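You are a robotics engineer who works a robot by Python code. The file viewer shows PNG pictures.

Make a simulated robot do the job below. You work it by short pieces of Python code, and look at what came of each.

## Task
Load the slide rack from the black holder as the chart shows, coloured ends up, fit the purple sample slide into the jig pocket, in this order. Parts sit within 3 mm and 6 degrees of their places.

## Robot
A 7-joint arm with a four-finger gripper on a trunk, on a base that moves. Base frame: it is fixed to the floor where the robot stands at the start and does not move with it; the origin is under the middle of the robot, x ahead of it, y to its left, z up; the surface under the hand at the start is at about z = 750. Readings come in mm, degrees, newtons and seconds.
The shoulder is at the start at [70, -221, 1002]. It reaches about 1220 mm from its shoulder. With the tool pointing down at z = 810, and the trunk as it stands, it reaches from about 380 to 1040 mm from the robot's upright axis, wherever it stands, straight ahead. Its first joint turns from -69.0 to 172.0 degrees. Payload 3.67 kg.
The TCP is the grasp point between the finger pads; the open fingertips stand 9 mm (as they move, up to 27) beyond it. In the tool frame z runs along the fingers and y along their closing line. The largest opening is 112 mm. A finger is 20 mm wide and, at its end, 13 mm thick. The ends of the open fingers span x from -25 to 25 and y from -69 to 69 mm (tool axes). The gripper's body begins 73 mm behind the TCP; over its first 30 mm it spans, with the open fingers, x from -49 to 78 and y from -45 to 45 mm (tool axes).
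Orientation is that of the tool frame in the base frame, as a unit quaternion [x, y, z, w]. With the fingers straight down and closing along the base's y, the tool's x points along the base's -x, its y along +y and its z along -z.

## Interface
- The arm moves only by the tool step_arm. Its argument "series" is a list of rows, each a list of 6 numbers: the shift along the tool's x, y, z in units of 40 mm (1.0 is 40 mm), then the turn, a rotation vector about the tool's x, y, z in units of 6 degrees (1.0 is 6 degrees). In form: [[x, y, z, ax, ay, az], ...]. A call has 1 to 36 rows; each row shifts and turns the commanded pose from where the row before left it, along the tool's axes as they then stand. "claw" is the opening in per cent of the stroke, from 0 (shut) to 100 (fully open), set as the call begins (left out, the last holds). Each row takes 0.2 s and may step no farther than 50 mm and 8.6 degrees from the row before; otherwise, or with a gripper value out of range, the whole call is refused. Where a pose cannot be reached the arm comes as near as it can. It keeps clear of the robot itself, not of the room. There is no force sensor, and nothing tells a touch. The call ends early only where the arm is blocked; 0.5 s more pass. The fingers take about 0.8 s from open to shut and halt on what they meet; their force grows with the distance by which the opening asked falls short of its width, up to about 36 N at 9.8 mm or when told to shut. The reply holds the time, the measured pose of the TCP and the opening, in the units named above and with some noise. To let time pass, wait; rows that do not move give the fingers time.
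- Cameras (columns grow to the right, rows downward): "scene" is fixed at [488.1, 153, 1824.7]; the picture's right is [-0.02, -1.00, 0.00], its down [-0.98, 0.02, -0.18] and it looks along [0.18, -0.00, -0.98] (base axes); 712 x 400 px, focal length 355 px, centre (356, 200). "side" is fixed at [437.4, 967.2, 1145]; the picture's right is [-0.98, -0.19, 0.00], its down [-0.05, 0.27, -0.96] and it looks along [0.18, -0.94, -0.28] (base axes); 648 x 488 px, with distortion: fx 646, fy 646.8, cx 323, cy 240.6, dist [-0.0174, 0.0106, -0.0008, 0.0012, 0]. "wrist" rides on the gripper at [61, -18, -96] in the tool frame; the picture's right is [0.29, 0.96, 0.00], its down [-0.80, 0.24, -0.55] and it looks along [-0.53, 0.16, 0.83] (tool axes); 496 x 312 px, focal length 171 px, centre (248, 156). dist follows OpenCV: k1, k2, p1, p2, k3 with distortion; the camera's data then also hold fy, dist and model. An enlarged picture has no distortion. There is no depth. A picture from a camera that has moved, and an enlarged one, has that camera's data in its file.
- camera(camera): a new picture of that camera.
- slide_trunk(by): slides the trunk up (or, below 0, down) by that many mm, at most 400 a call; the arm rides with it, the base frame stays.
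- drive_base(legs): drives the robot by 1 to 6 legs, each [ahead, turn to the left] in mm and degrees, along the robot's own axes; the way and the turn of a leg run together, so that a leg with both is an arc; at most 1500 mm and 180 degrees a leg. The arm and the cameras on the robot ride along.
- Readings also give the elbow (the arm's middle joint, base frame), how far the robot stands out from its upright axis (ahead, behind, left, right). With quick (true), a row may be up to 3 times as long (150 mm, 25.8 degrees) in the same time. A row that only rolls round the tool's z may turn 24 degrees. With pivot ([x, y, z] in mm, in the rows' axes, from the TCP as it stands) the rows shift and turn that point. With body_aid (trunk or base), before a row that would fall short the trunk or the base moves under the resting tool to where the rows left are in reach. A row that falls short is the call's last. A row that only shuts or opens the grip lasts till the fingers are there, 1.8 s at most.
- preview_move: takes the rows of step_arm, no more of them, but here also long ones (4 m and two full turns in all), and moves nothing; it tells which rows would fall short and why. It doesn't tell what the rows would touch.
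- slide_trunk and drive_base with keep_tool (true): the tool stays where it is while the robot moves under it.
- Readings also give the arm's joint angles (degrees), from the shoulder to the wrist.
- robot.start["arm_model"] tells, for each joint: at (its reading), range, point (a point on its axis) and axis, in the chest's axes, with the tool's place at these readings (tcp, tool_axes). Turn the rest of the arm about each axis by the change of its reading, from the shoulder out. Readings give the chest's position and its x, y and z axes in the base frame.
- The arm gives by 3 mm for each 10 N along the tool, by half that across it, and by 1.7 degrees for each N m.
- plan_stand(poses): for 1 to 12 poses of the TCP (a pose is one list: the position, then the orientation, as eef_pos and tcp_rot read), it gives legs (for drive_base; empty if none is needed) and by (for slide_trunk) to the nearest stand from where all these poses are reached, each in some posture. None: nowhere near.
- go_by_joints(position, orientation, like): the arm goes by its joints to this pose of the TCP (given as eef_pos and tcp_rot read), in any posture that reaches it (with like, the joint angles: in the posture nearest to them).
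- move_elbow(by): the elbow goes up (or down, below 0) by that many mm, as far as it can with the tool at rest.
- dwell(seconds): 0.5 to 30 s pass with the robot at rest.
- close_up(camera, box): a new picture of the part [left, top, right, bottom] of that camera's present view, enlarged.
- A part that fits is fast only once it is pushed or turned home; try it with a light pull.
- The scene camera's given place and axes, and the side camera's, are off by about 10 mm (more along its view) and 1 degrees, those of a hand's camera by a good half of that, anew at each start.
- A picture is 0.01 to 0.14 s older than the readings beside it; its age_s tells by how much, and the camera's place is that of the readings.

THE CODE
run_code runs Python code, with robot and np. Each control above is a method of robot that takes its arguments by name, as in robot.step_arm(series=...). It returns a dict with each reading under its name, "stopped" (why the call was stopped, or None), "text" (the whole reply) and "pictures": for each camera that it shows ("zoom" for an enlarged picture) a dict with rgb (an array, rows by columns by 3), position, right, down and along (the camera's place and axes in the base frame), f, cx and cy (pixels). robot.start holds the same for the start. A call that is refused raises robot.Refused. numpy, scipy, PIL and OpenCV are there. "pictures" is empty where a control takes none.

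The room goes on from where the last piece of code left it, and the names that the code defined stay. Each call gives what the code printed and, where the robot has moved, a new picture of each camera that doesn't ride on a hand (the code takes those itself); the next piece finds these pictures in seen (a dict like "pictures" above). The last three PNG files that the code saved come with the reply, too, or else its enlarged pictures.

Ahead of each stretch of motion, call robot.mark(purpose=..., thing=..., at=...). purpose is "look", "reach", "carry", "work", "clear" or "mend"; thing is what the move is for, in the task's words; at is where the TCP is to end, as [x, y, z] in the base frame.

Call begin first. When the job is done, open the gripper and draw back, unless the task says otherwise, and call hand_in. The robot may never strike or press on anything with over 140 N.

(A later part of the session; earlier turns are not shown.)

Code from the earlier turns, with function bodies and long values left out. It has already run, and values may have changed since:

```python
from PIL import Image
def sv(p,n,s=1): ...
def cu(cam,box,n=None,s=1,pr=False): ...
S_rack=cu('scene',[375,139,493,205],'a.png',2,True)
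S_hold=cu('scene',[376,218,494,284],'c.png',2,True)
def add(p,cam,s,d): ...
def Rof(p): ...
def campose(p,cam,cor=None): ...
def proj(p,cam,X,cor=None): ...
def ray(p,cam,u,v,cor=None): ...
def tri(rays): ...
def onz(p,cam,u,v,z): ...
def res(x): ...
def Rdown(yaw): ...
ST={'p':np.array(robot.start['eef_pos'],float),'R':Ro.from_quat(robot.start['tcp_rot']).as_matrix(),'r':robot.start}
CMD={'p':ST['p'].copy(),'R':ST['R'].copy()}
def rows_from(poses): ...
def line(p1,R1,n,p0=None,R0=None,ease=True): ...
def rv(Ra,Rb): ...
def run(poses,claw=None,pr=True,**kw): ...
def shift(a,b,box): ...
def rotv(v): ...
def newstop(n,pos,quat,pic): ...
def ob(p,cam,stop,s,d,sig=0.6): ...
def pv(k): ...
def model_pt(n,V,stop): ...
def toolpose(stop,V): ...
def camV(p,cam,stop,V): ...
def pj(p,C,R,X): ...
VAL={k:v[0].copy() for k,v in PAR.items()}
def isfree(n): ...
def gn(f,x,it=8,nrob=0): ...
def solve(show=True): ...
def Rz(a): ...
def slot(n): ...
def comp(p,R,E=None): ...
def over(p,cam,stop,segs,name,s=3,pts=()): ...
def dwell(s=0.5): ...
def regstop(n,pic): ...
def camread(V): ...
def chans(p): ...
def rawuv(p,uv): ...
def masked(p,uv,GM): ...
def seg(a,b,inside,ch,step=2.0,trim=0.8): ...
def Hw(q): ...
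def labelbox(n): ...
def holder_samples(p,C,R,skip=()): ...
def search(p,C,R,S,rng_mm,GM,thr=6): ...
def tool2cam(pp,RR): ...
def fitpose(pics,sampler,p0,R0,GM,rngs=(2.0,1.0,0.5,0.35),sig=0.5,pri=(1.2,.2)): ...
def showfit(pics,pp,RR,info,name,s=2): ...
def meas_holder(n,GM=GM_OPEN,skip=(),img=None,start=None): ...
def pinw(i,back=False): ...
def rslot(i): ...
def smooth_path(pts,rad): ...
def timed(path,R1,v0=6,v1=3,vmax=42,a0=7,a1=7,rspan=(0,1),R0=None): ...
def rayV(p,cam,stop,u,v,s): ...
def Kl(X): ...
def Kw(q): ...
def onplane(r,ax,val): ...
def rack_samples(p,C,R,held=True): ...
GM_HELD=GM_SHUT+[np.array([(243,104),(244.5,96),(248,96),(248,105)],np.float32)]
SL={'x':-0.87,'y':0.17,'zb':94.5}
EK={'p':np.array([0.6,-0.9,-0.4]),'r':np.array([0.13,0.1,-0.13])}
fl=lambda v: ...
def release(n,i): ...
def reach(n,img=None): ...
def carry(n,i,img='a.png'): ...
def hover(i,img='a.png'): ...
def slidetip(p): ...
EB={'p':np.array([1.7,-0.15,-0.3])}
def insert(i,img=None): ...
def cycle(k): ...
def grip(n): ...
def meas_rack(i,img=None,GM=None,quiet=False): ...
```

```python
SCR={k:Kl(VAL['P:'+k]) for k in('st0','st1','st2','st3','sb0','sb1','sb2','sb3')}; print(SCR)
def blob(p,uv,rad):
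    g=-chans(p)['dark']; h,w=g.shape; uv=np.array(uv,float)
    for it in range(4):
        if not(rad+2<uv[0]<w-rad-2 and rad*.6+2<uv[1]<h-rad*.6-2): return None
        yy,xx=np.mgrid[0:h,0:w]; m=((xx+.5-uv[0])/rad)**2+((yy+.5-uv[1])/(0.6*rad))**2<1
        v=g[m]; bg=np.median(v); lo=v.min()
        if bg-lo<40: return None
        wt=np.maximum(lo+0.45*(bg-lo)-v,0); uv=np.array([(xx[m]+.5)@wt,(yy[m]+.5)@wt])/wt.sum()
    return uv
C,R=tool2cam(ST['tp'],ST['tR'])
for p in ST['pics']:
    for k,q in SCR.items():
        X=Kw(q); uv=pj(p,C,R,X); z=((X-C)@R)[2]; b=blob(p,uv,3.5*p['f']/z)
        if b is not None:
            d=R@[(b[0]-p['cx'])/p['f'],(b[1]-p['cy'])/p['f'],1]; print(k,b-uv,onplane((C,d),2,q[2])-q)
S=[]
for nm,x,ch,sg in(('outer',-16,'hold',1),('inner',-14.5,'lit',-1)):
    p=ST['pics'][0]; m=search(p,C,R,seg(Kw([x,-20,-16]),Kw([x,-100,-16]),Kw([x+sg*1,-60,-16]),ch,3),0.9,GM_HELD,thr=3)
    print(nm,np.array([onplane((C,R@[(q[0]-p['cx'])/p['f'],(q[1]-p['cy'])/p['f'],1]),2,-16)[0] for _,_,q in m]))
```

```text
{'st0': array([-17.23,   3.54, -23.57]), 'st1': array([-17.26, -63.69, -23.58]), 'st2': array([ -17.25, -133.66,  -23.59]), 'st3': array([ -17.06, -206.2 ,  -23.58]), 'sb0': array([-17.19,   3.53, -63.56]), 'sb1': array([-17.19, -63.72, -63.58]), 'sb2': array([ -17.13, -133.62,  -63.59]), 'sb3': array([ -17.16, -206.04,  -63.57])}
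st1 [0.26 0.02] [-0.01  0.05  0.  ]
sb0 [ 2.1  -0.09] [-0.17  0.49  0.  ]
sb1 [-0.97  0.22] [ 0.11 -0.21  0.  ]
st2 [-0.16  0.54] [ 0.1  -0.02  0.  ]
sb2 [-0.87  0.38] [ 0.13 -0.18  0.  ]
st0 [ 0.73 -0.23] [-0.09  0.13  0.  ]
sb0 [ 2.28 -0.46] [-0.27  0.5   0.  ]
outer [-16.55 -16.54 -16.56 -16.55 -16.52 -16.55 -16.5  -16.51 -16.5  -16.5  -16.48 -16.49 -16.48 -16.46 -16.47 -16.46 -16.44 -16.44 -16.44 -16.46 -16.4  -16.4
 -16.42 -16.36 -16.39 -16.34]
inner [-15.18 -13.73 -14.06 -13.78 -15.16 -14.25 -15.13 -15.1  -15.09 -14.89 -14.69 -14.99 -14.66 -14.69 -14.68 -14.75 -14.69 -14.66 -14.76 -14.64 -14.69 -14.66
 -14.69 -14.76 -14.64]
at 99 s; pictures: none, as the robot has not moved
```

```python
_search=search; _rs=rack_samples
def rack_samples(p,C,R):
    S=_rs(p,C,R)
    S+=seg(Kw([-16.46,0,-16]),Kw([-16.46,-202,-16]),Kw([-15.4,-101,-16]),'hold',6)
    S+=[(Kw(q),None,None,'screw') for k,q in SCR.items()]
    return S
def search(p,C,R,S,rng_mm,GM,thr=6):
    out=_search(p,C,R,[s for s in S if s[3]!='screw'],rng_mm,GM,thr)
    for s in S:
        if s[3]=='screw':
            X=s[0]; z=((X-C)@R)[2]; uv=pj(p,C,R,X)
            if z<10 or masked(p,uv[None]+[[0,8],[8,0],[-8,0]],GM).any(): continue
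            b=blob(p,uv,3.5*p['f']/z)
            if b is not None and np.linalg.norm(b-uv)<(rng_mm+0.4)*p['f']/z:
                out+=[(X,np.array(n),b) for n in([1.,0],[0,1.])]*(4 if Kl(X)[2]>-40 else 2)
    return out
print(hover(8,None))
cycle(8)
```

```text
fit n 191 med 0.25 vs prior [0.27 0.53 0.56] | slide bottom [1.81 0.45 6.59] tips [ 1.66  0.67 74.81] rot [-0.13 -0.1   0.49] | true-cmd [2.84 0.51 0.34]
tip in tool [11.97 -0.11 95.22] 0.93 expected 11.975843007358506 -0.11006878881828008
bottom [1.81 0.45 6.59] ok True
True
t 101.1 pos [767.1 -39.1 858.4] err [2.21 0.18 0.27] rot err [-0.11 -0.16 -0.03] gap 1.2 stopped None
fit n 59 med 0.21 vs prior [-0.21  0.39  0.52] | slide bottom [ -0.22   0.03 -64.57] tips [-0.37  0.26  3.65] rot [-0.14 -0.1  -0.04] | true-cmd [1.49 0.79 0.62]
t 102.1 pos [767.8 -38.6 856.6] err [ 2.91  0.68 -1.53] rot err [ 0.   -0.17 -0.03] gap 12.7 stopped None
t 104.9 pos [ 530.8 -114.   858. ] err [ 1.05  0.53 -2.7 ] rot err [ 0.41 -0.32  0.07] gap 12.7 stopped None
fit n 450 med 0.25 vs reading [ 0.77 -0.87  1.02 -0.08  0.08  0.01] | slot in tool [ 0.4   0.74 31.14] rot [ 0.33 -0.22  0.14] | true-cmd [ 1.82 -0.34 -1.68] [ 0.32 -0.24  0.08]
t 105.7 pos [ 532.6 -114.3  848.2] err [ 3.09 -0.24 -1.34] rot err [-0.09 -0.2   0.25] gap 12.7 stopped None
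fit n 423 med 0.25 vs reading [-0.35 -0.11  0.34  0.02 -0.01 -0.05] | slot in tool [ 0.89  0.36 20.65] rot [-0.22 -0.09  0.2 ] | true-cmd [ 2.74 -0.36 -1.01] [-0.06 -0.21  0.2 ]
t 106.7 pos [ 533.2 -113.7  848.5] err [ 3.58  0.04 -1.04] rot err [-0.09 -0.21 -0.31] gap 0.9 stopped None
t 110.3 pos [762.4 -56.9 929.6] err [1.65 0.96 0.09] rot err [-0.1   0.06 -0.06] gap 0.9 stopped None
fit n 148 med 0.24 vs prior [ 0.47 -0.03  0.34] | slide bottom [-0.2   0.02  6.27] tips [-0.09 -0.   74.92] rot [-0.12  0.13 -0.1 ] | true-cmd [2.57 0.64 0.51]
tip in tool [13.25  0.1  95.65] 0.96 expected 13.561556263235236 0.2
bottom [ 0.11 -0.08  6.27] ok True
READY True
at 110 s; pictures: scene, side, b.png, a.png
```

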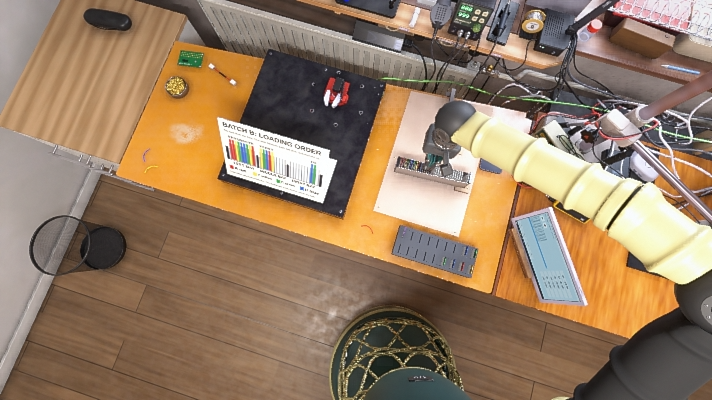

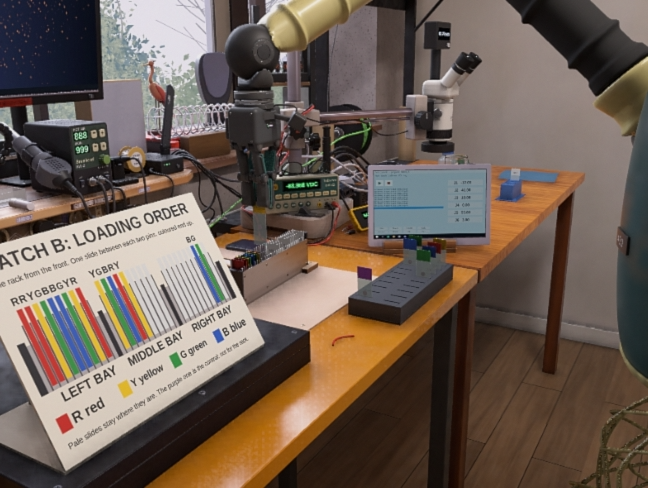

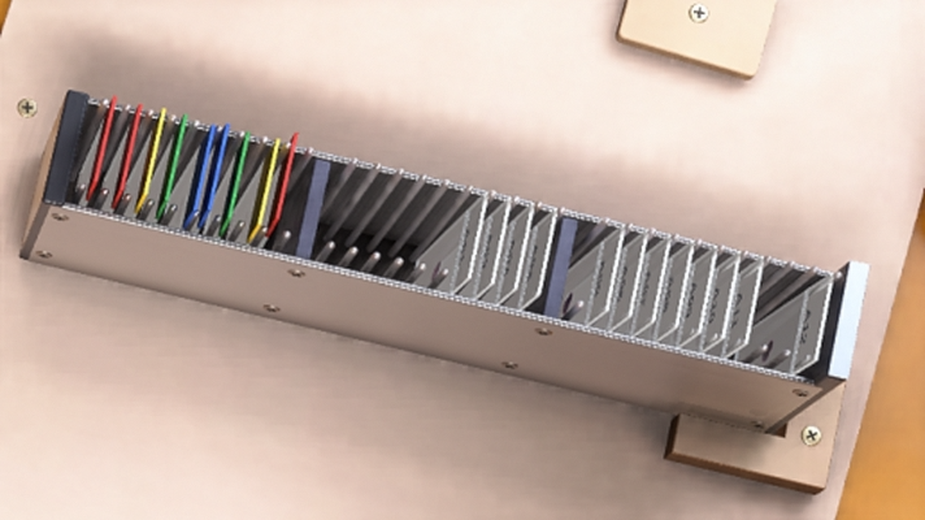

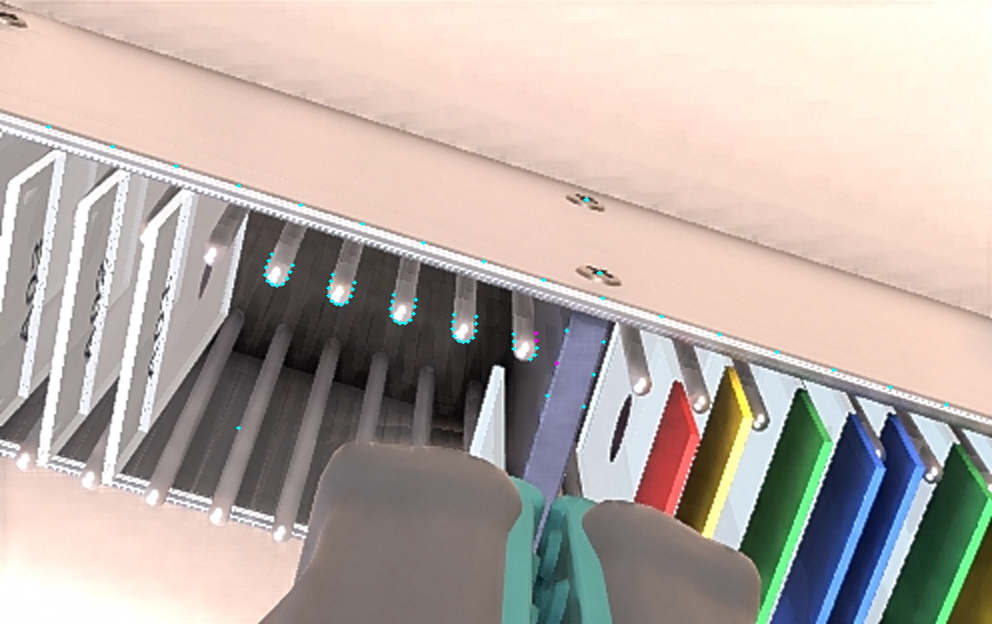

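```python
p=cu('side',[215,235,323,316]); 
im=Image.fromarray(p['rgb']).crop((60,70,360,290)).resize((1200,880),Image.BICUBIC); im.save('a.png')
sv(ST['pics'][2],'b.png',2)
```

```text
at 110 s; pictures: a.png, b.png
```

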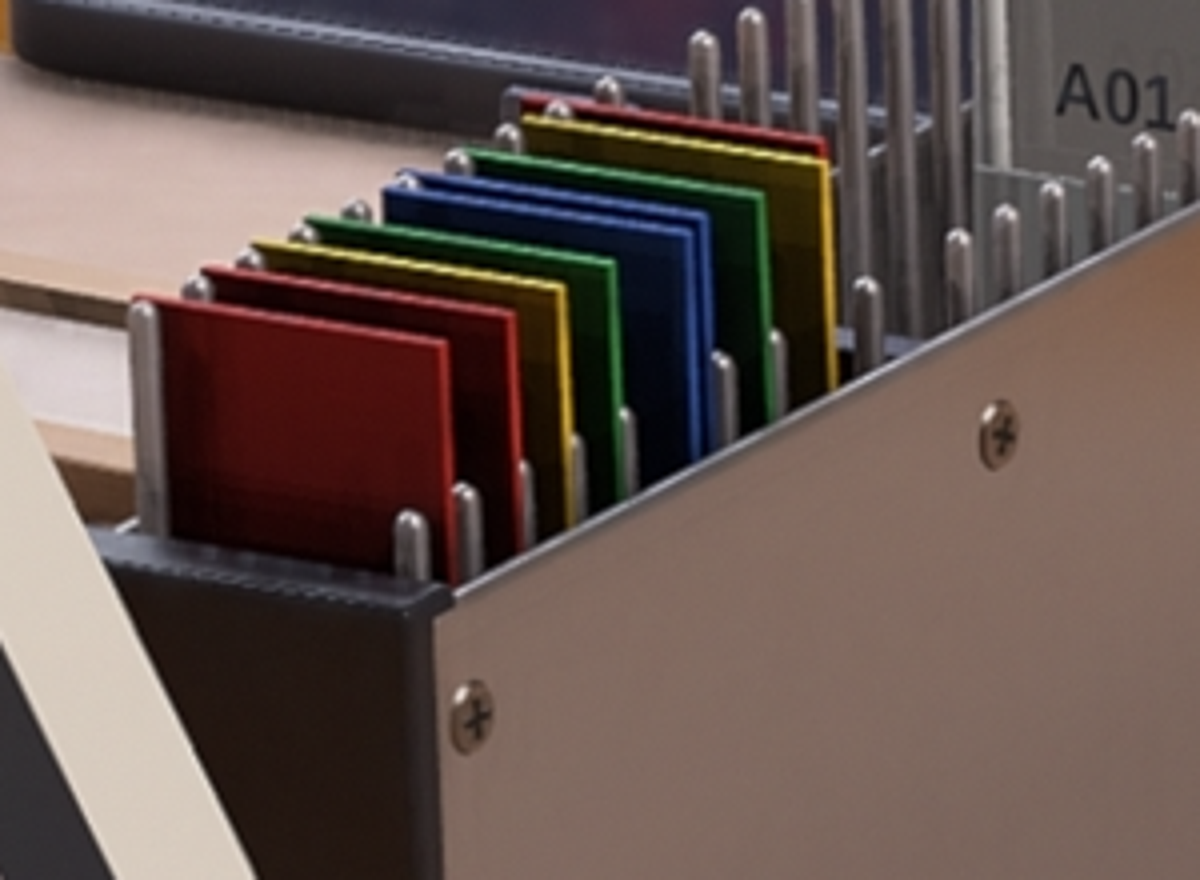

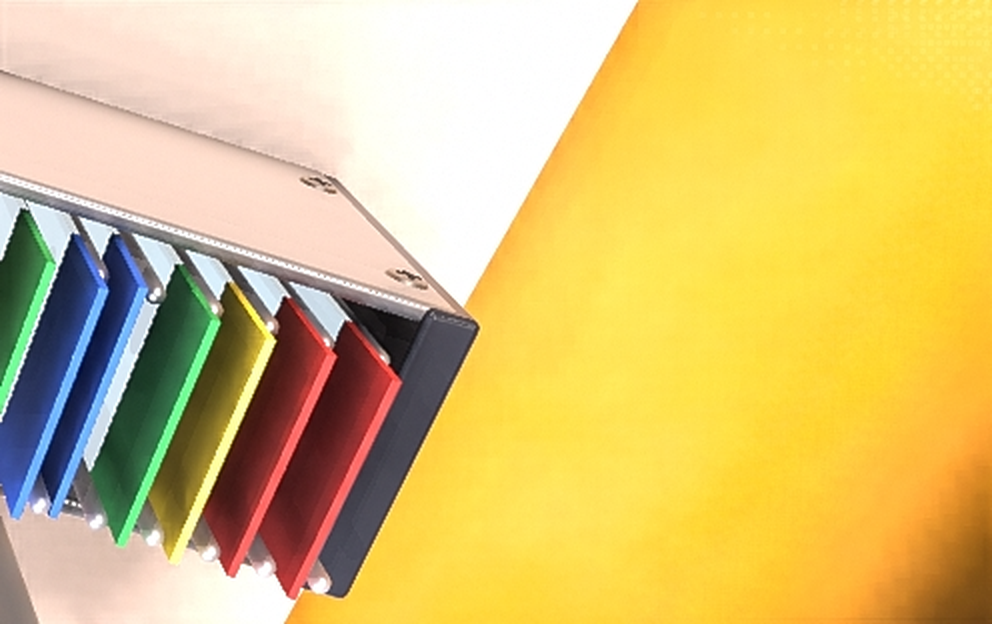

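```python
cycle(9)
```

```text
t 112.7 pos [762.4 -57.8 856.2] err [ 1.03  0.09 -1.69] rot err [-0.16  0.12 -0.11] gap 0.9 stopped None
fit n 39 med 0.14 vs prior [ 0.17 -0.64  0.56] | slide bottom [ -0.24  -1.1  -66.04] tips [-0.12 -1.04  2.61] rot [-0.1   0.13 -0.13] | true-cmd [ 1.34 -0.25 -0.18]
t 113.2 pos [762.8 -58.  855.7] err [ 1.43 -0.11 -2.19] rot err [-0.14  0.24 -0.11] gap 12.6 stopped None
t 116.2 pos [ 486.7 -100.5  858.3] err [ 0.92 -0.91 -2.47] rot err [ 0.25  0.21 -0.05] gap 12.6 stopped None
fit n 307 med 0.23 vs reading [ 0.56  0.6   0.59 -0.08 -0.11 -0.  ] | slot in tool [-0.62  0.68 31.01] rot [ 0.21  0.19 -0.1 ] | true-cmd [ 1.48 -0.31 -1.88] [ 0.17  0.09 -0.06]
t 117.3 pos [488.8 -98.9 848.7] err [ 2.96  0.39 -0.97] rot err [ 0.35  0.3  -0.1 ] gap 12.6 stopped None
fit n 291 med 0.25 vs reading [-0.09 -0.08 -0.01 -0.05 -0.1   0.05] | slot in tool [ 0.5  -0.63 20.81] rot [ 0.23  0.2  -0.05] | true-cmd [ 2.87  0.31 -0.98] [ 0.3   0.2  -0.06]
t 118.2 pos [488.6 -99.3 850.5] err [2.91 0.45 0.83] rot err [ 0.05 -0.11 -0.1 ] gap 1.1 stopped None
t 121.4 pos [759.  -63.3 931. ] err [0.33 0.77 1.46] rot err [ 0.07 -0.04  0.13] gap 1.1 stopped None
fit n 138 med 0.28 vs prior [-0.08 -0.82 -0.61] | slide bottom [-0.99 -0.78  5.94] tips [-0.97 -1.12 74.74] rot [ 0.11 -0.02  0.05] | true-cmd [ 1.37 -0.18  0.31]
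tip in tool [13.4   0.25 95.81] 0.97 expected 13.171396602417815 0.2
bottom [-1.22 -0.74  5.94] ok True
READY True
at 121 s; pictures: scene, side, b.png, a.png
```

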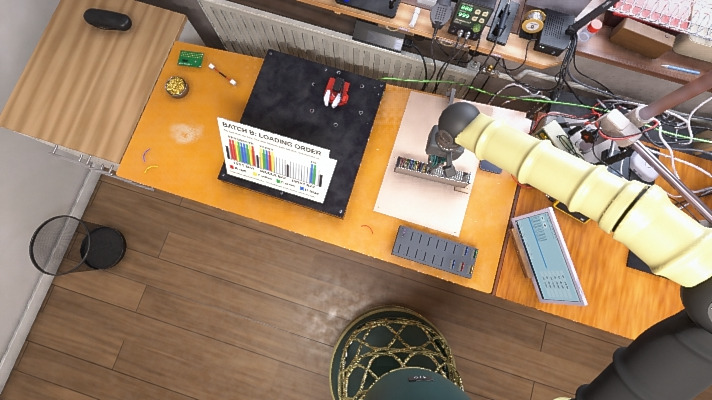

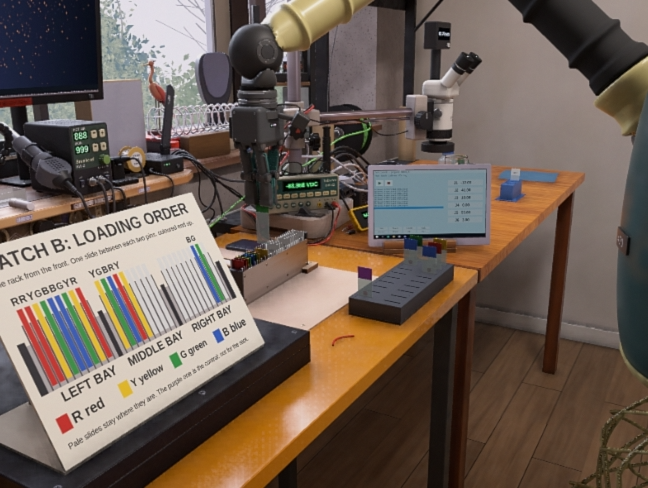

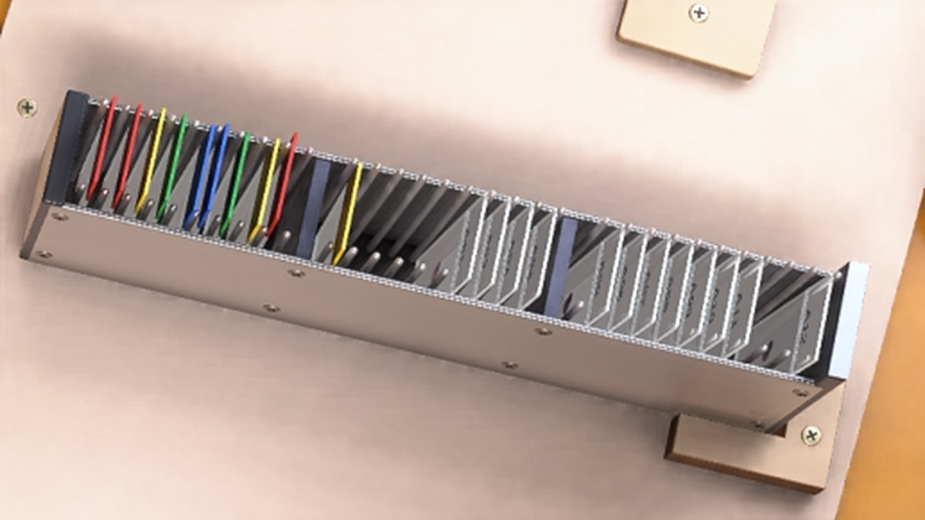

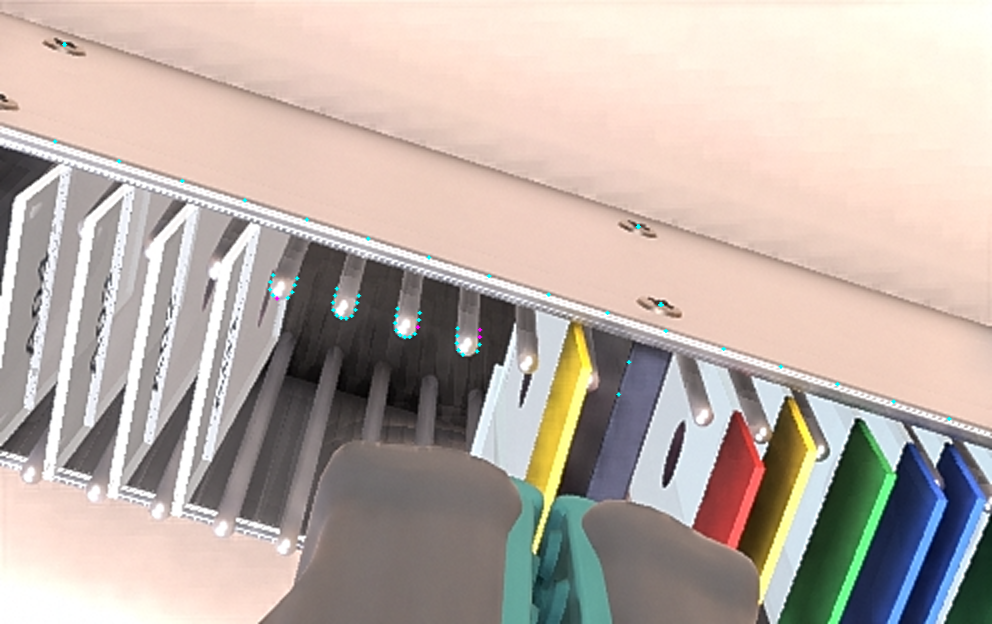

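```python
cycle(10)
```

```text
t 123.9 pos [762.3 -64.4 856.5] err [ 2.22 -0.5  -1.56] rot err [ 0.12 -0.05  0.04] gap 1.1 stopped None
fit n 42 med 0.4 vs prior [ 0.11 -0.61  0.41] | slide bottom [  0.73  -0.56 -66.19] tips [ 0.75 -0.96  2.62] rot [ 0.12 -0.02 -0.04] | true-cmd [ 1.88 -0.7  -0.35]
t 124.4 pos [763.1 -62.8 857.4] err [ 3.02  1.1  -0.66] rot err [0.14 0.07 0.04] gap 12.8 stopped None
t 127.5 pos [ 478.5 -126.8  859.4] err [ 1.22 -2.51 -1.41] rot err [-0.01  0.04  0.14] gap 12.8 stopped None
fit n 339 med 0.24 vs reading [ 1.95  0.77 -0.09 -0.02 -0.02  0.21] | slot in tool [ 1.34  1.77 31.42] rot [-0.14 -0.    0.34] | true-cmd [ 3.17 -1.75 -1.5 ] [-0.04  0.02  0.35]
t 128.4 pos [ 478.4 -123.9  848.2] err [ 1.63 -0.5  -1.34] rot err [-0.19  0.06  0.31] gap 12.8 stopped None
fit n 307 med 0.24 vs reading [ 1.55 -0.55  0.52 -0.04 -0.06  0.23] | slot in tool [ 0.39  0.45 20.83] rot [-0.27 -0.02  0.36] | true-cmd [ 3.18 -1.05 -0.82] [-0.24  0.    0.53]
t 129.0 pos [ 478.3 -121.9  850.1] err [1.39 1.1  0.56] rot err [-0.08  0.04 -0.28] gap 1.3 stopped None
t 132.5 pos [758.  -71.  927.4] err [ 0.53 -1.13 -2.19] rot err [-0.12 -0.01 -0.08] gap 1.3 stopped None
fit n 147 med 0.19 vs prior [-0.45 -0.73  0.16] | slide bottom [-0.73 -1.84  4.89] tips [-0.75 -1.89 73.72] rot [-0.12  0.01 -0.16] | true-cmd [ 0.8  -1.22 -0.77]
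tip in tool [12.74  0.   95.83] 0.96 expected 13.05364218101967 0.2
bottom [-0.42 -2.04  4.89] ok True
READY True
at 133 s; pictures: scene, side, b.png, a.png
```

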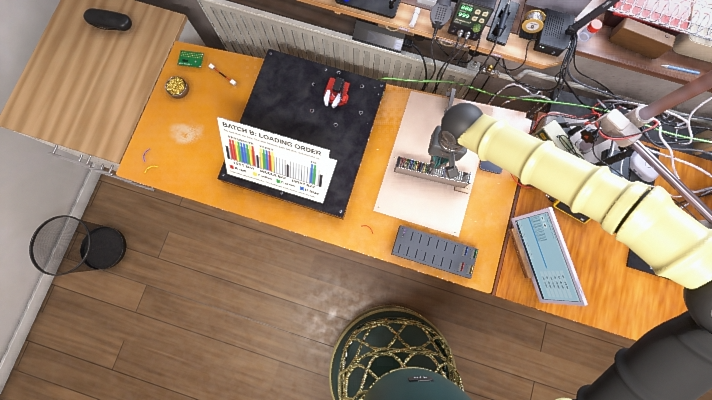

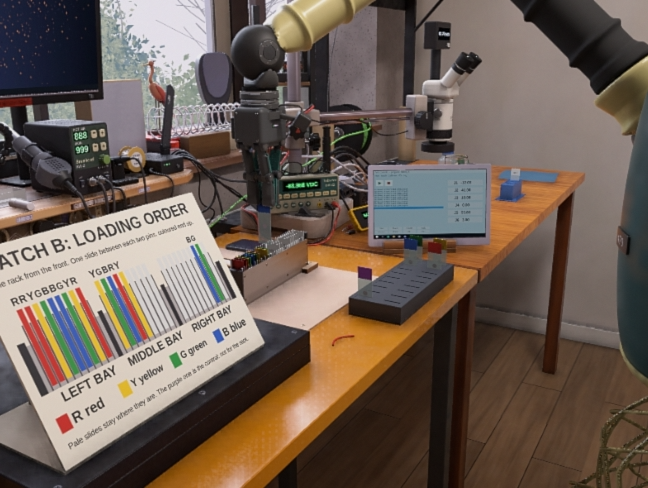

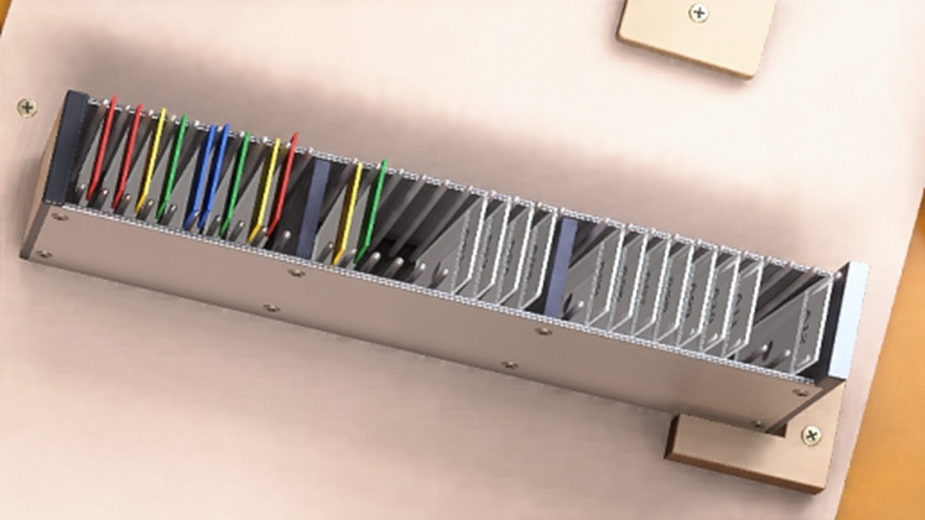

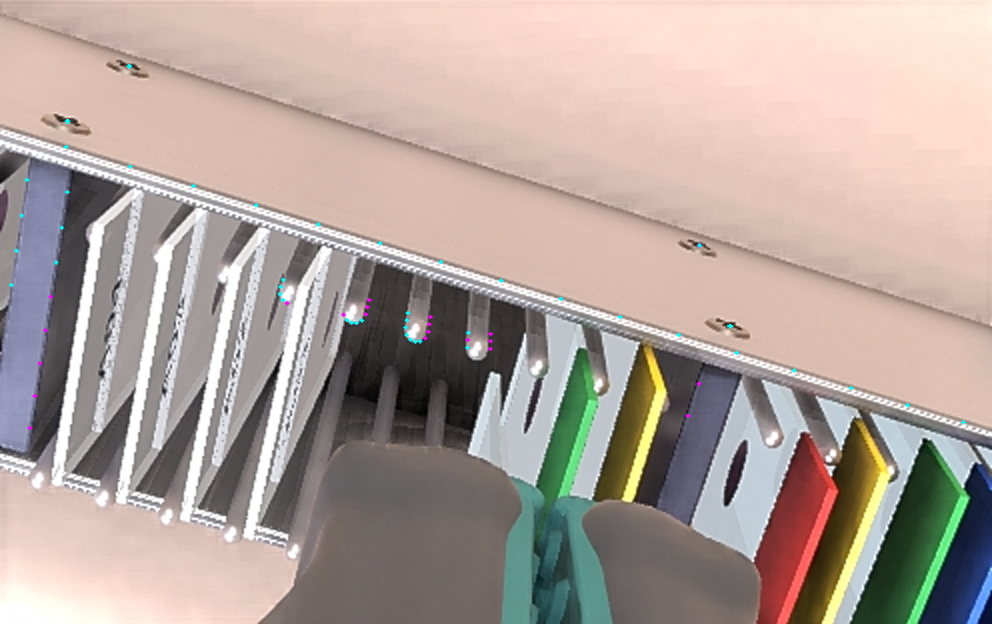

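```python
def insert(i,img=None):
    pp,RR=ST['tp'],ST['tR']; Rk=Rz(VAL['K'][3]); loc=np.array([SL['x'],SL['y'],SL['zb']]); e=pp-CMD['p']
    R1=rotv(0.5*rv(Rdown(VAL['K'][3]),RR))@CMD['R']; R2=R1@CMD['R'].T@RR
    b=Kl(pp+R2@loc)-Kl(rslot(i)); tz=Kl(pp+R2@[0,0,27])[2]
    e1=0.55*e+0.45*(EK['p']+EB['p'])/2; e2=0.35*e+0.65*EB['p']; D=tz-3.1+(e2-e)[2]
    p0=CMD['p'].copy(); dl=Rk@[-b[0],-b[1],0]-(e1-e)*[1,1,0]; dd=-(e2-e1)*[1,1,0]
    zs=([0.5,2.5,6,12,20] if abs(b[1])>1.2 else [1.5,5,11,19])+[30,44,56,D-7,D-2,D]
    run([(p0+dl+dd*z/D-[0,0,z],R1) for z in zs])
    pp,RR,b=meas_rack(i,img); t=Kl(pp+RR@[SL['x'],0,27])-Kl(rslot(i))
    if ST['info']['n']>30: EB['p']=0.7*EB['p']+0.3*(pp-CMD['p'])
    return abs(t[1])<2.0 and 1.0<t[2]<5.5 and 0.4<ST['r']['finger_gap']<2.2
cycle(11)
```

```text
t 135.1 pos [759.7 -67.9 858. ] err [ 1.79  0.95 -0.54] rot err [-0.18 -0.01 -0.16] gap 1.3 stopped None
fit n 44 med 0.42 vs prior [ 0.14 -0.07  0.56] | slide bottom [  0.3    0.87 -65.16] tips [0.28 1.   3.67] rot [-0.11  0.01 -0.16] | true-cmd [1.81 0.36 0.23]
t 135.9 pos [760.1 -67.8 858.3] err [ 2.19  1.05 -0.24] rot err [-0.16  0.11 -0.16] gap 12.7 stopped None
t 138.9 pos [ 471.1 -148.3  859.2] err [ 2.34  0.12 -1.57] rot err [ 0.17 -0.14  0.23] gap 12.7 stopped None
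fit n 387 med 0.21 vs reading [ 1.94 -1.28 -0.51 -0.06 -0.06  0.21] | slot in tool [ 1.82  0.27 30.81] rot [ 0.14 -0.21  0.22] | true-cmd [ 4.28 -1.16 -2.07] [ 0.11 -0.2   0.44]
t 140.0 pos [ 470.5 -148.3  847.6] err [ 2.57 -0.31 -2.14] rot err [ 0.13 -0.22  0.35] gap 12.7 stopped None
fit n 330 med 0.24 vs reading [ 1.47 -0.39  0.01 -0.08 -0.03  0.18] | slot in tool [ 0.49 -0.16 19.72] rot [ 0.02 -0.16  0.2 ] | true-cmd [ 4.05 -0.7  -2.14] [ 0.06 -0.25  0.53]
t 140.6 pos [ 470.6 -148.6  847.4] err [ 2.67 -0.61 -2.34] rot err [ 0.24 -0.24  0.35] gap 1.2 stopped None
t 144.1 pos [758.8 -73.4 929. ] err [ 2.33  1.98 -0.04] rot err [-0.05 -0.02 -0.03] gap 1.2 stopped None
fit n 146 med 0.31 vs prior [-0.39  0.9  -0.17] | slide bottom [-0.48  2.13  5.92] tips [-0.49  1.91 73.64] rot [ 0.02 -0.01 -0.08] | true-cmd [ 1.46  1.62 -0.29]
tip in tool [12.97 -0.07 94.72] 0.89 expected 13.160759176202285 0.2
bottom [-0.29  1.86  5.92] ok True
READY True
at 144 s; pictures: scene, side, b.png, a.png
```

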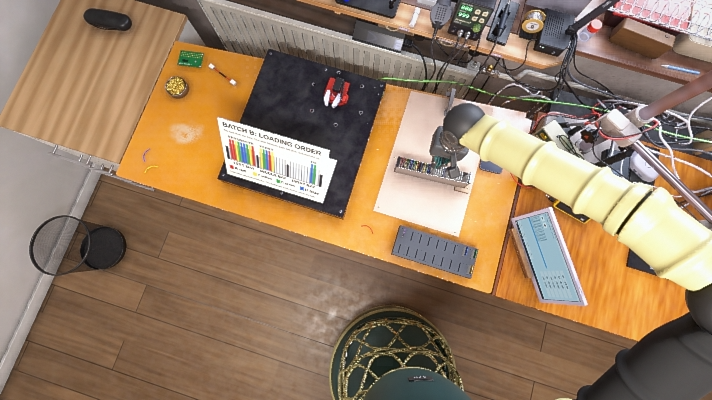

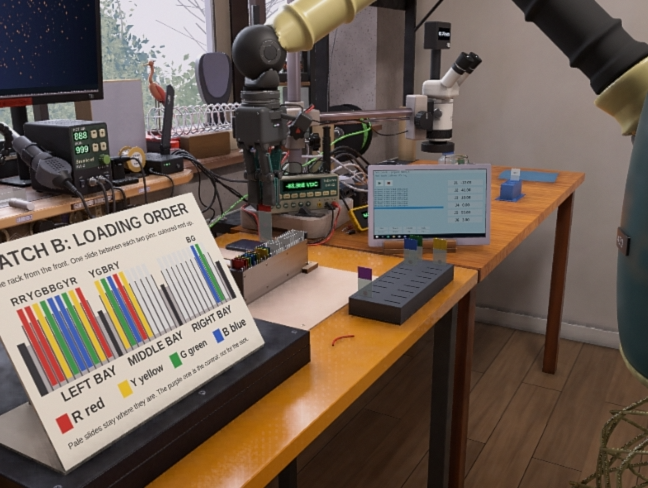

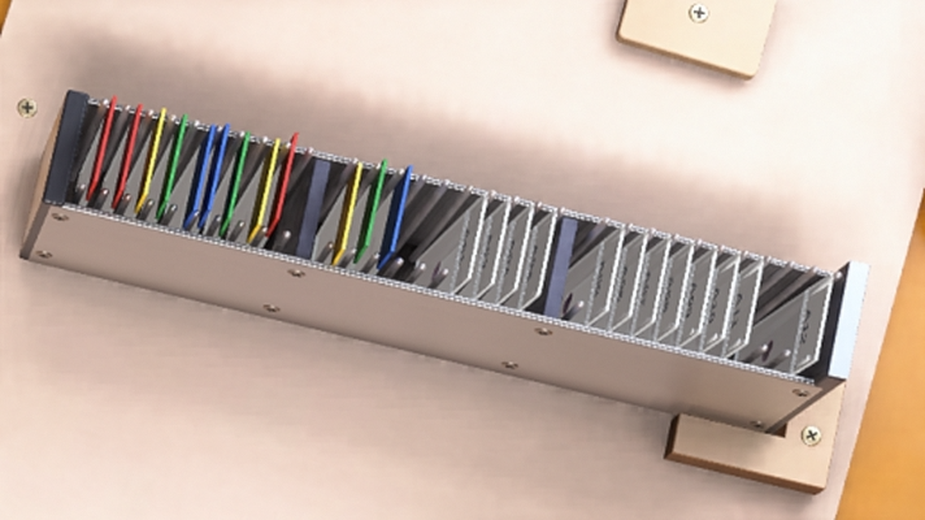

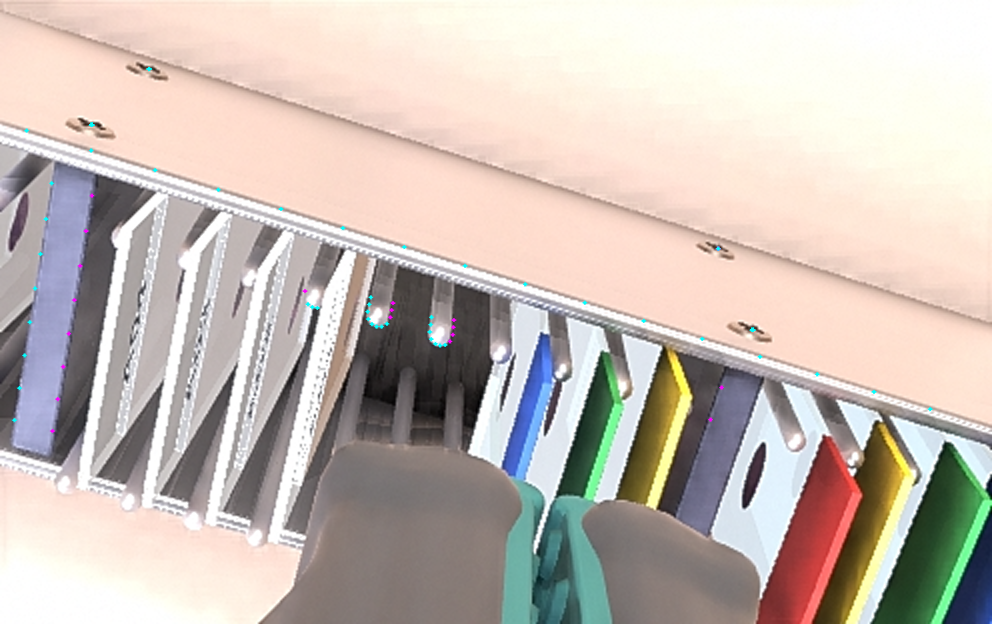

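```python
p=cu('scene',[376,218,494,284]); print('holder ends px (0.5 mm each):',shift(S_hold,p,(85,195,150,235)),shift(S_hold,p,(550,345,600,375)))
p=cu('scene',[375,139,493,205]); print('rack',shift(S_rack,p,(108,160,160,210)),shift(S_rack,p,(520,262,580,300)))
cycle(12)
```

```text
holder ends px (0.5 mm each): (array([-0.97,  2.09], dtype=float32), 0.9919900894165039) (array([-1.2 ,  3.95], dtype=float32), 0.9929448962211609)
rack (array([0.  , 0.06], dtype=float32), 0.9526023864746094) (array([ 0., -0.], dtype=float32), 0.9996793270111084)
t 146.6 pos [757.6 -75.  857.6] err [ 1.44  1.21 -0.71] rot err [-0.04 -0.03 -0.07] gap 1.2 stopped None
fit n 52 med 0.53 vs prior [ 0.56 -0.25 -0.84] | slide bottom [  0.57  -0.05 -65.71] tips [ 0.56 -0.01  2.01] rot [ 0.02 -0.01 -0.09] | true-cmd [ 2.09  0.38 -1.19]
t 147.4 pos [757.3 -74.8 857.9] err [ 1.14  1.41 -0.41] rot err [ 0.07 -0.04 -0.07] gap 12.7 stopped None
t 150.5 pos [ 461.7 -172.8  860.6] err [ 1.68  0.12 -0.67] rot err [0.17 0.23 0.36] gap 12.7 stopped None
fit n 412 med 0.23 vs reading [ 2.13 -1.21 -0.34 -0.01 -0.09  0.18] | slot in tool [ 0.56  0.41 32.38] rot [0.16 0.24 0.2 ] | true-cmd [ 3.81 -1.09 -1.01] [0.16 0.14 0.54]
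t 151.4 pos [ 461.8 -172.1  847.1] err [ 2.22  0.48 -2.52] rot err [ 0.4  -0.14 -0.01] gap 12.7 stopped None
fit n 374 med 0.23 vs reading [ 1.28 -0.64  0.37 -0.04 -0.1   0.16] | slot in tool [-0.33 -0.63 19.59] rot [ 0.28 -0.27 -0.29] | true-cmd [ 3.5  -0.16 -2.15] [ 0.36 -0.24  0.15]
t 152.0 pos [ 461.3 -172.5  849.5] err [ 1.92  0.65 -0.12] rot err [ 0.4  -0.14 -0.01] gap 1.2 stopped None
t 155.7 pos [755.6 -83.2 928.5] err [ 1.66 -0.78 -0.44] rot err [-0.14  0.1  -0.06] gap 1.2 stopped None
fit n 138 med 0.22 vs prior [ 0.86 -0.7   0.28] | slide bottom [ 1.14 -1.29  6.19] tips [ 1.25 -1.33 73.77] rot [-0.11  0.13 -0.  ] | true-cmd [ 2.4  -0.82 -0.07]
tip in tool [12.32 -0.24 94.59] 0.97 expected 12.333867866685658 0.2
bottom [ 1.15 -1.73  6.19] ok True
READY True
at 156 s; pictures: scene, side, b.png, a.png
```

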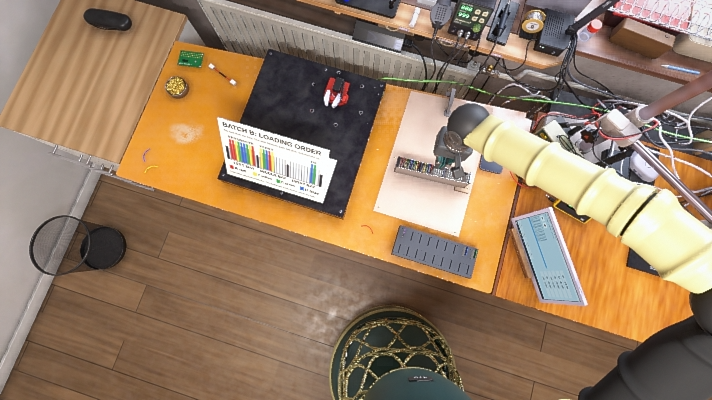

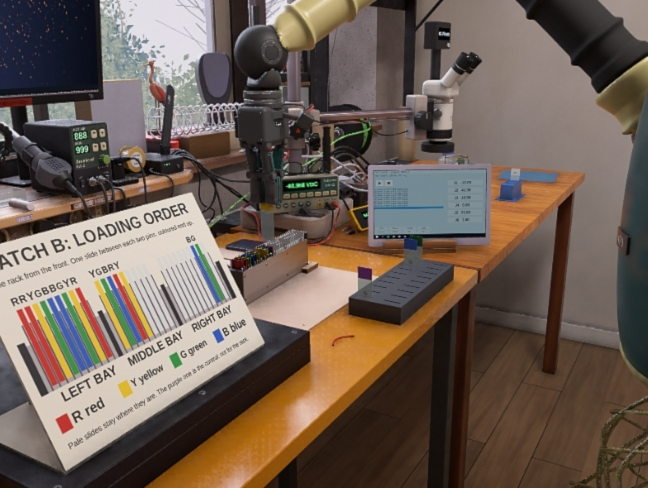

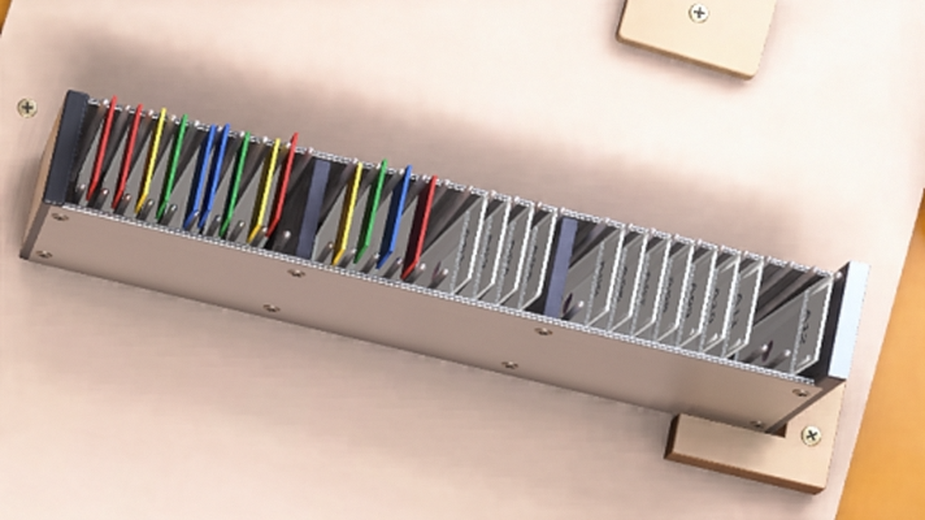

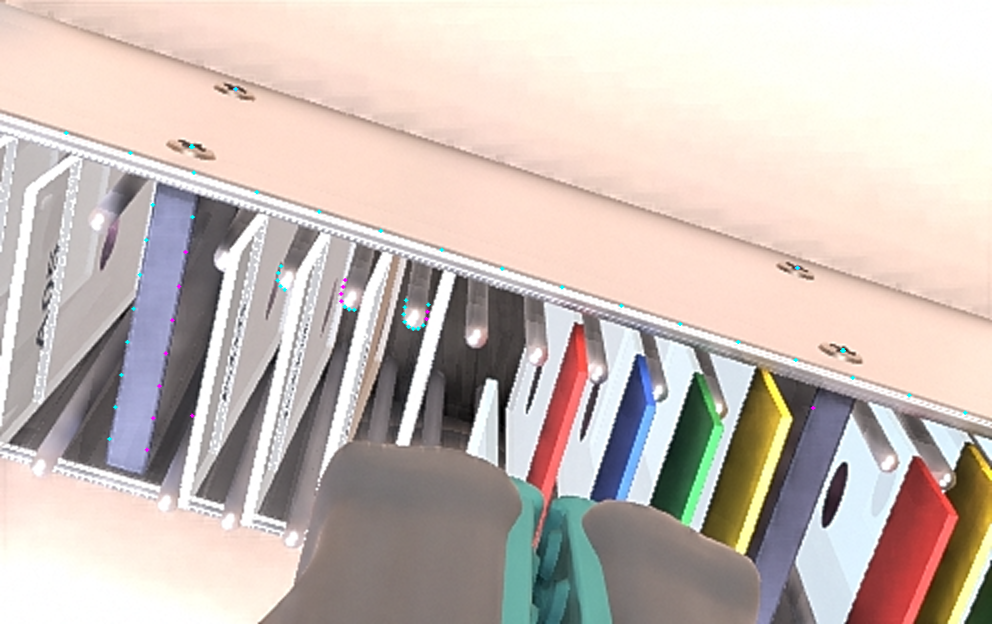

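```python
cycle(13)
```

```text
t 158.2 pos [755.  -81.1 857.7] err [ 1.41  0.06 -0.76] rot err [-0.13 -0.19  0.05] gap 1.2 stopped None
fit n 50 med 0.42 vs prior [-0.68 -0.44 -0.26] | slide bottom [ -0.53  -0.21 -65.05] tips [-0.81 -0.04  2.54] rot [-0.01 -0.24  0.08] | true-cmd [ 0.91 -0.34 -0.82]
t 158.8 pos [755.5 -81.5 858.1] err [ 1.91 -0.34 -0.36] rot err [-0.12 -0.07  0.05] gap 12.5 stopped None
t 161.7 pos [ 512.2 -162.3  861.2] err [ 0.46  0.58 -0.37] rot err [ 0.16 -0.04  0.17] gap 12.5 stopped None
fit n 502 med 0.22 vs reading [ 1.59 -0.92 -0.81  0.12 -0.06  0.25] | slot in tool [-1.29  0.36 32.51] rot [0.14 0.05 0.16] | true-cmd [ 2.05 -0.34 -1.18] [ 0.28 -0.1   0.42]
t 162.5 pos [ 513.4 -162.2  848.8] err [ 1.36  0.6  -1.07] rot err [0.25 0.1  0.25] gap 12.5 stopped None
fit n 472 med 0.22 vs reading [ 1.72 -1.06 -0.14  0.06 -0.06  0.27] | slot in tool [-0.03  0.03 20.78] rot [0.1  0.17 0.17] | true-cmd [ 3.09 -0.46 -1.21] [0.31 0.04 0.52]
t 163.3 pos [ 513.5 -162.4  848.7] err [ 1.46  0.4  -1.17] rot err [0.25 0.1  0.25] gap 1.3 stopped None
t 166.5 pos [ 731.1 -167.1  928.5] err [ 0.84  0.85 -1.54] rot err [ 0.25 -0.02 -0.18] gap 1.3 stopped None
fit n 113 med 0.3 vs prior [-0.07 -1.22  0.62] | slide bottom [-0.47 -0.29  5.94] tips [-0.41 -0.9  74.71] rot [ 0.34 -0.05 -0.13] | true-cmd [ 1.31 -0.86 -0.23]
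tip in tool [11.87  0.13 95.78] 0.96 expected 12.639572609238126 0.2
bottom [ 0.3  -0.36  5.94] ok True
READY True
at 167 s; pictures: scene, side, b.png, a.png
```

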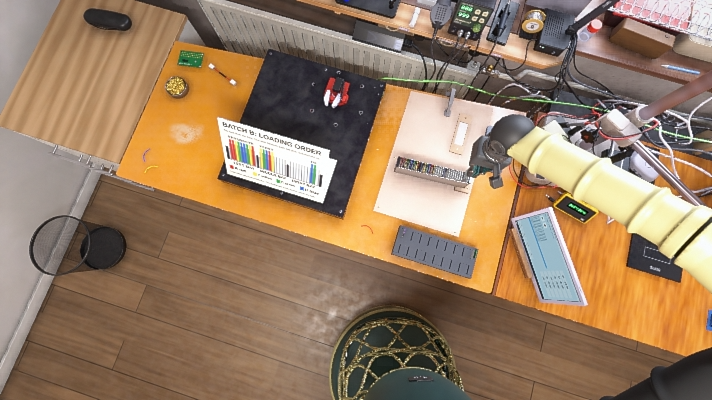

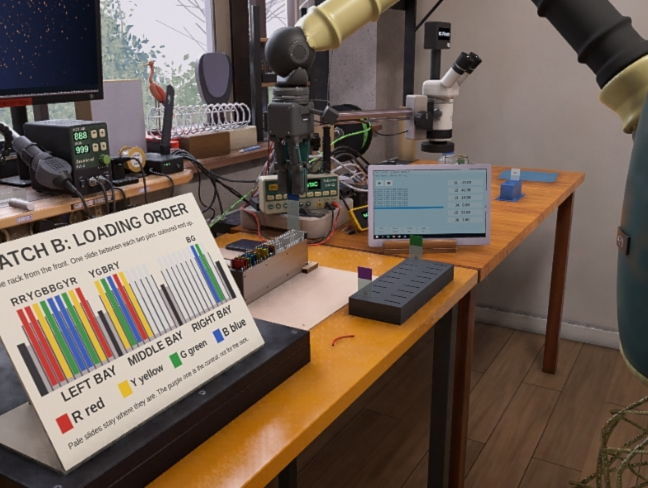

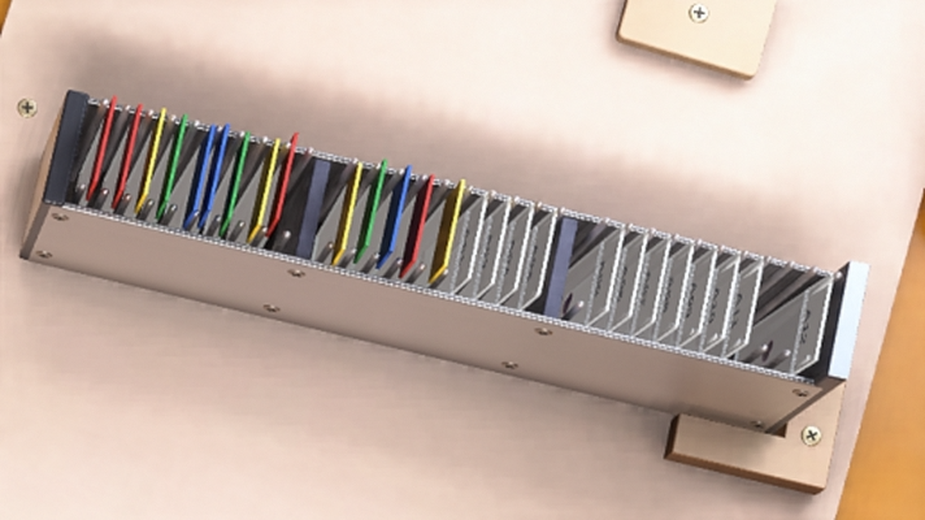

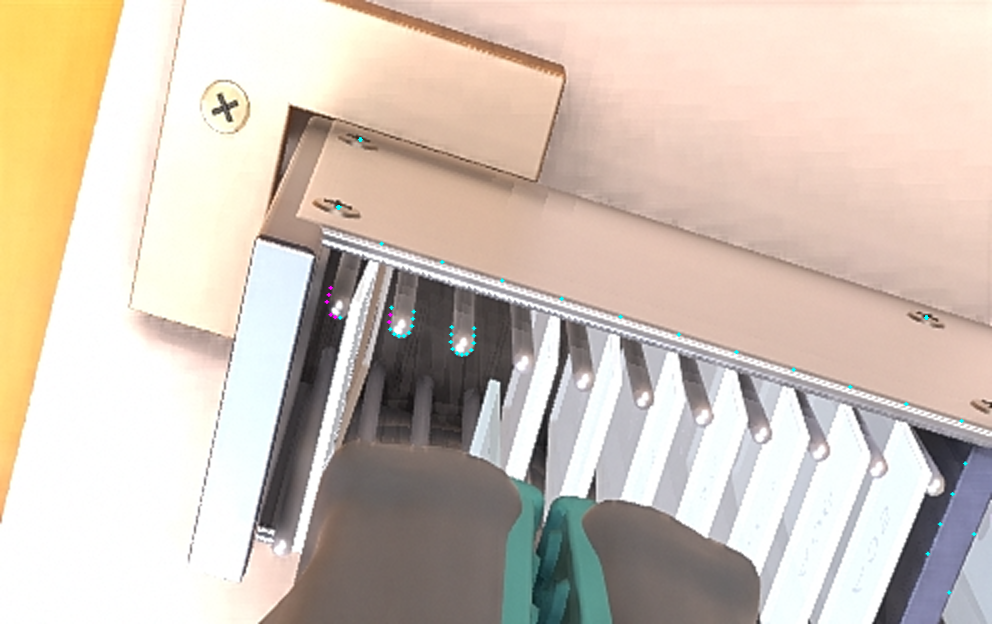

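```python
JV=[]
w=robot.camera(camera='wrist')['pictures']['wrist']; sv(w,'a.png',2)
S_jig=cu('scene',[402,98,520,164],'b.png',2)
D_jig=cu('side',[180,225,288,306],'c.png',2)
```

```text
at 167 s; pictures: a.png, b.png, c.png
```

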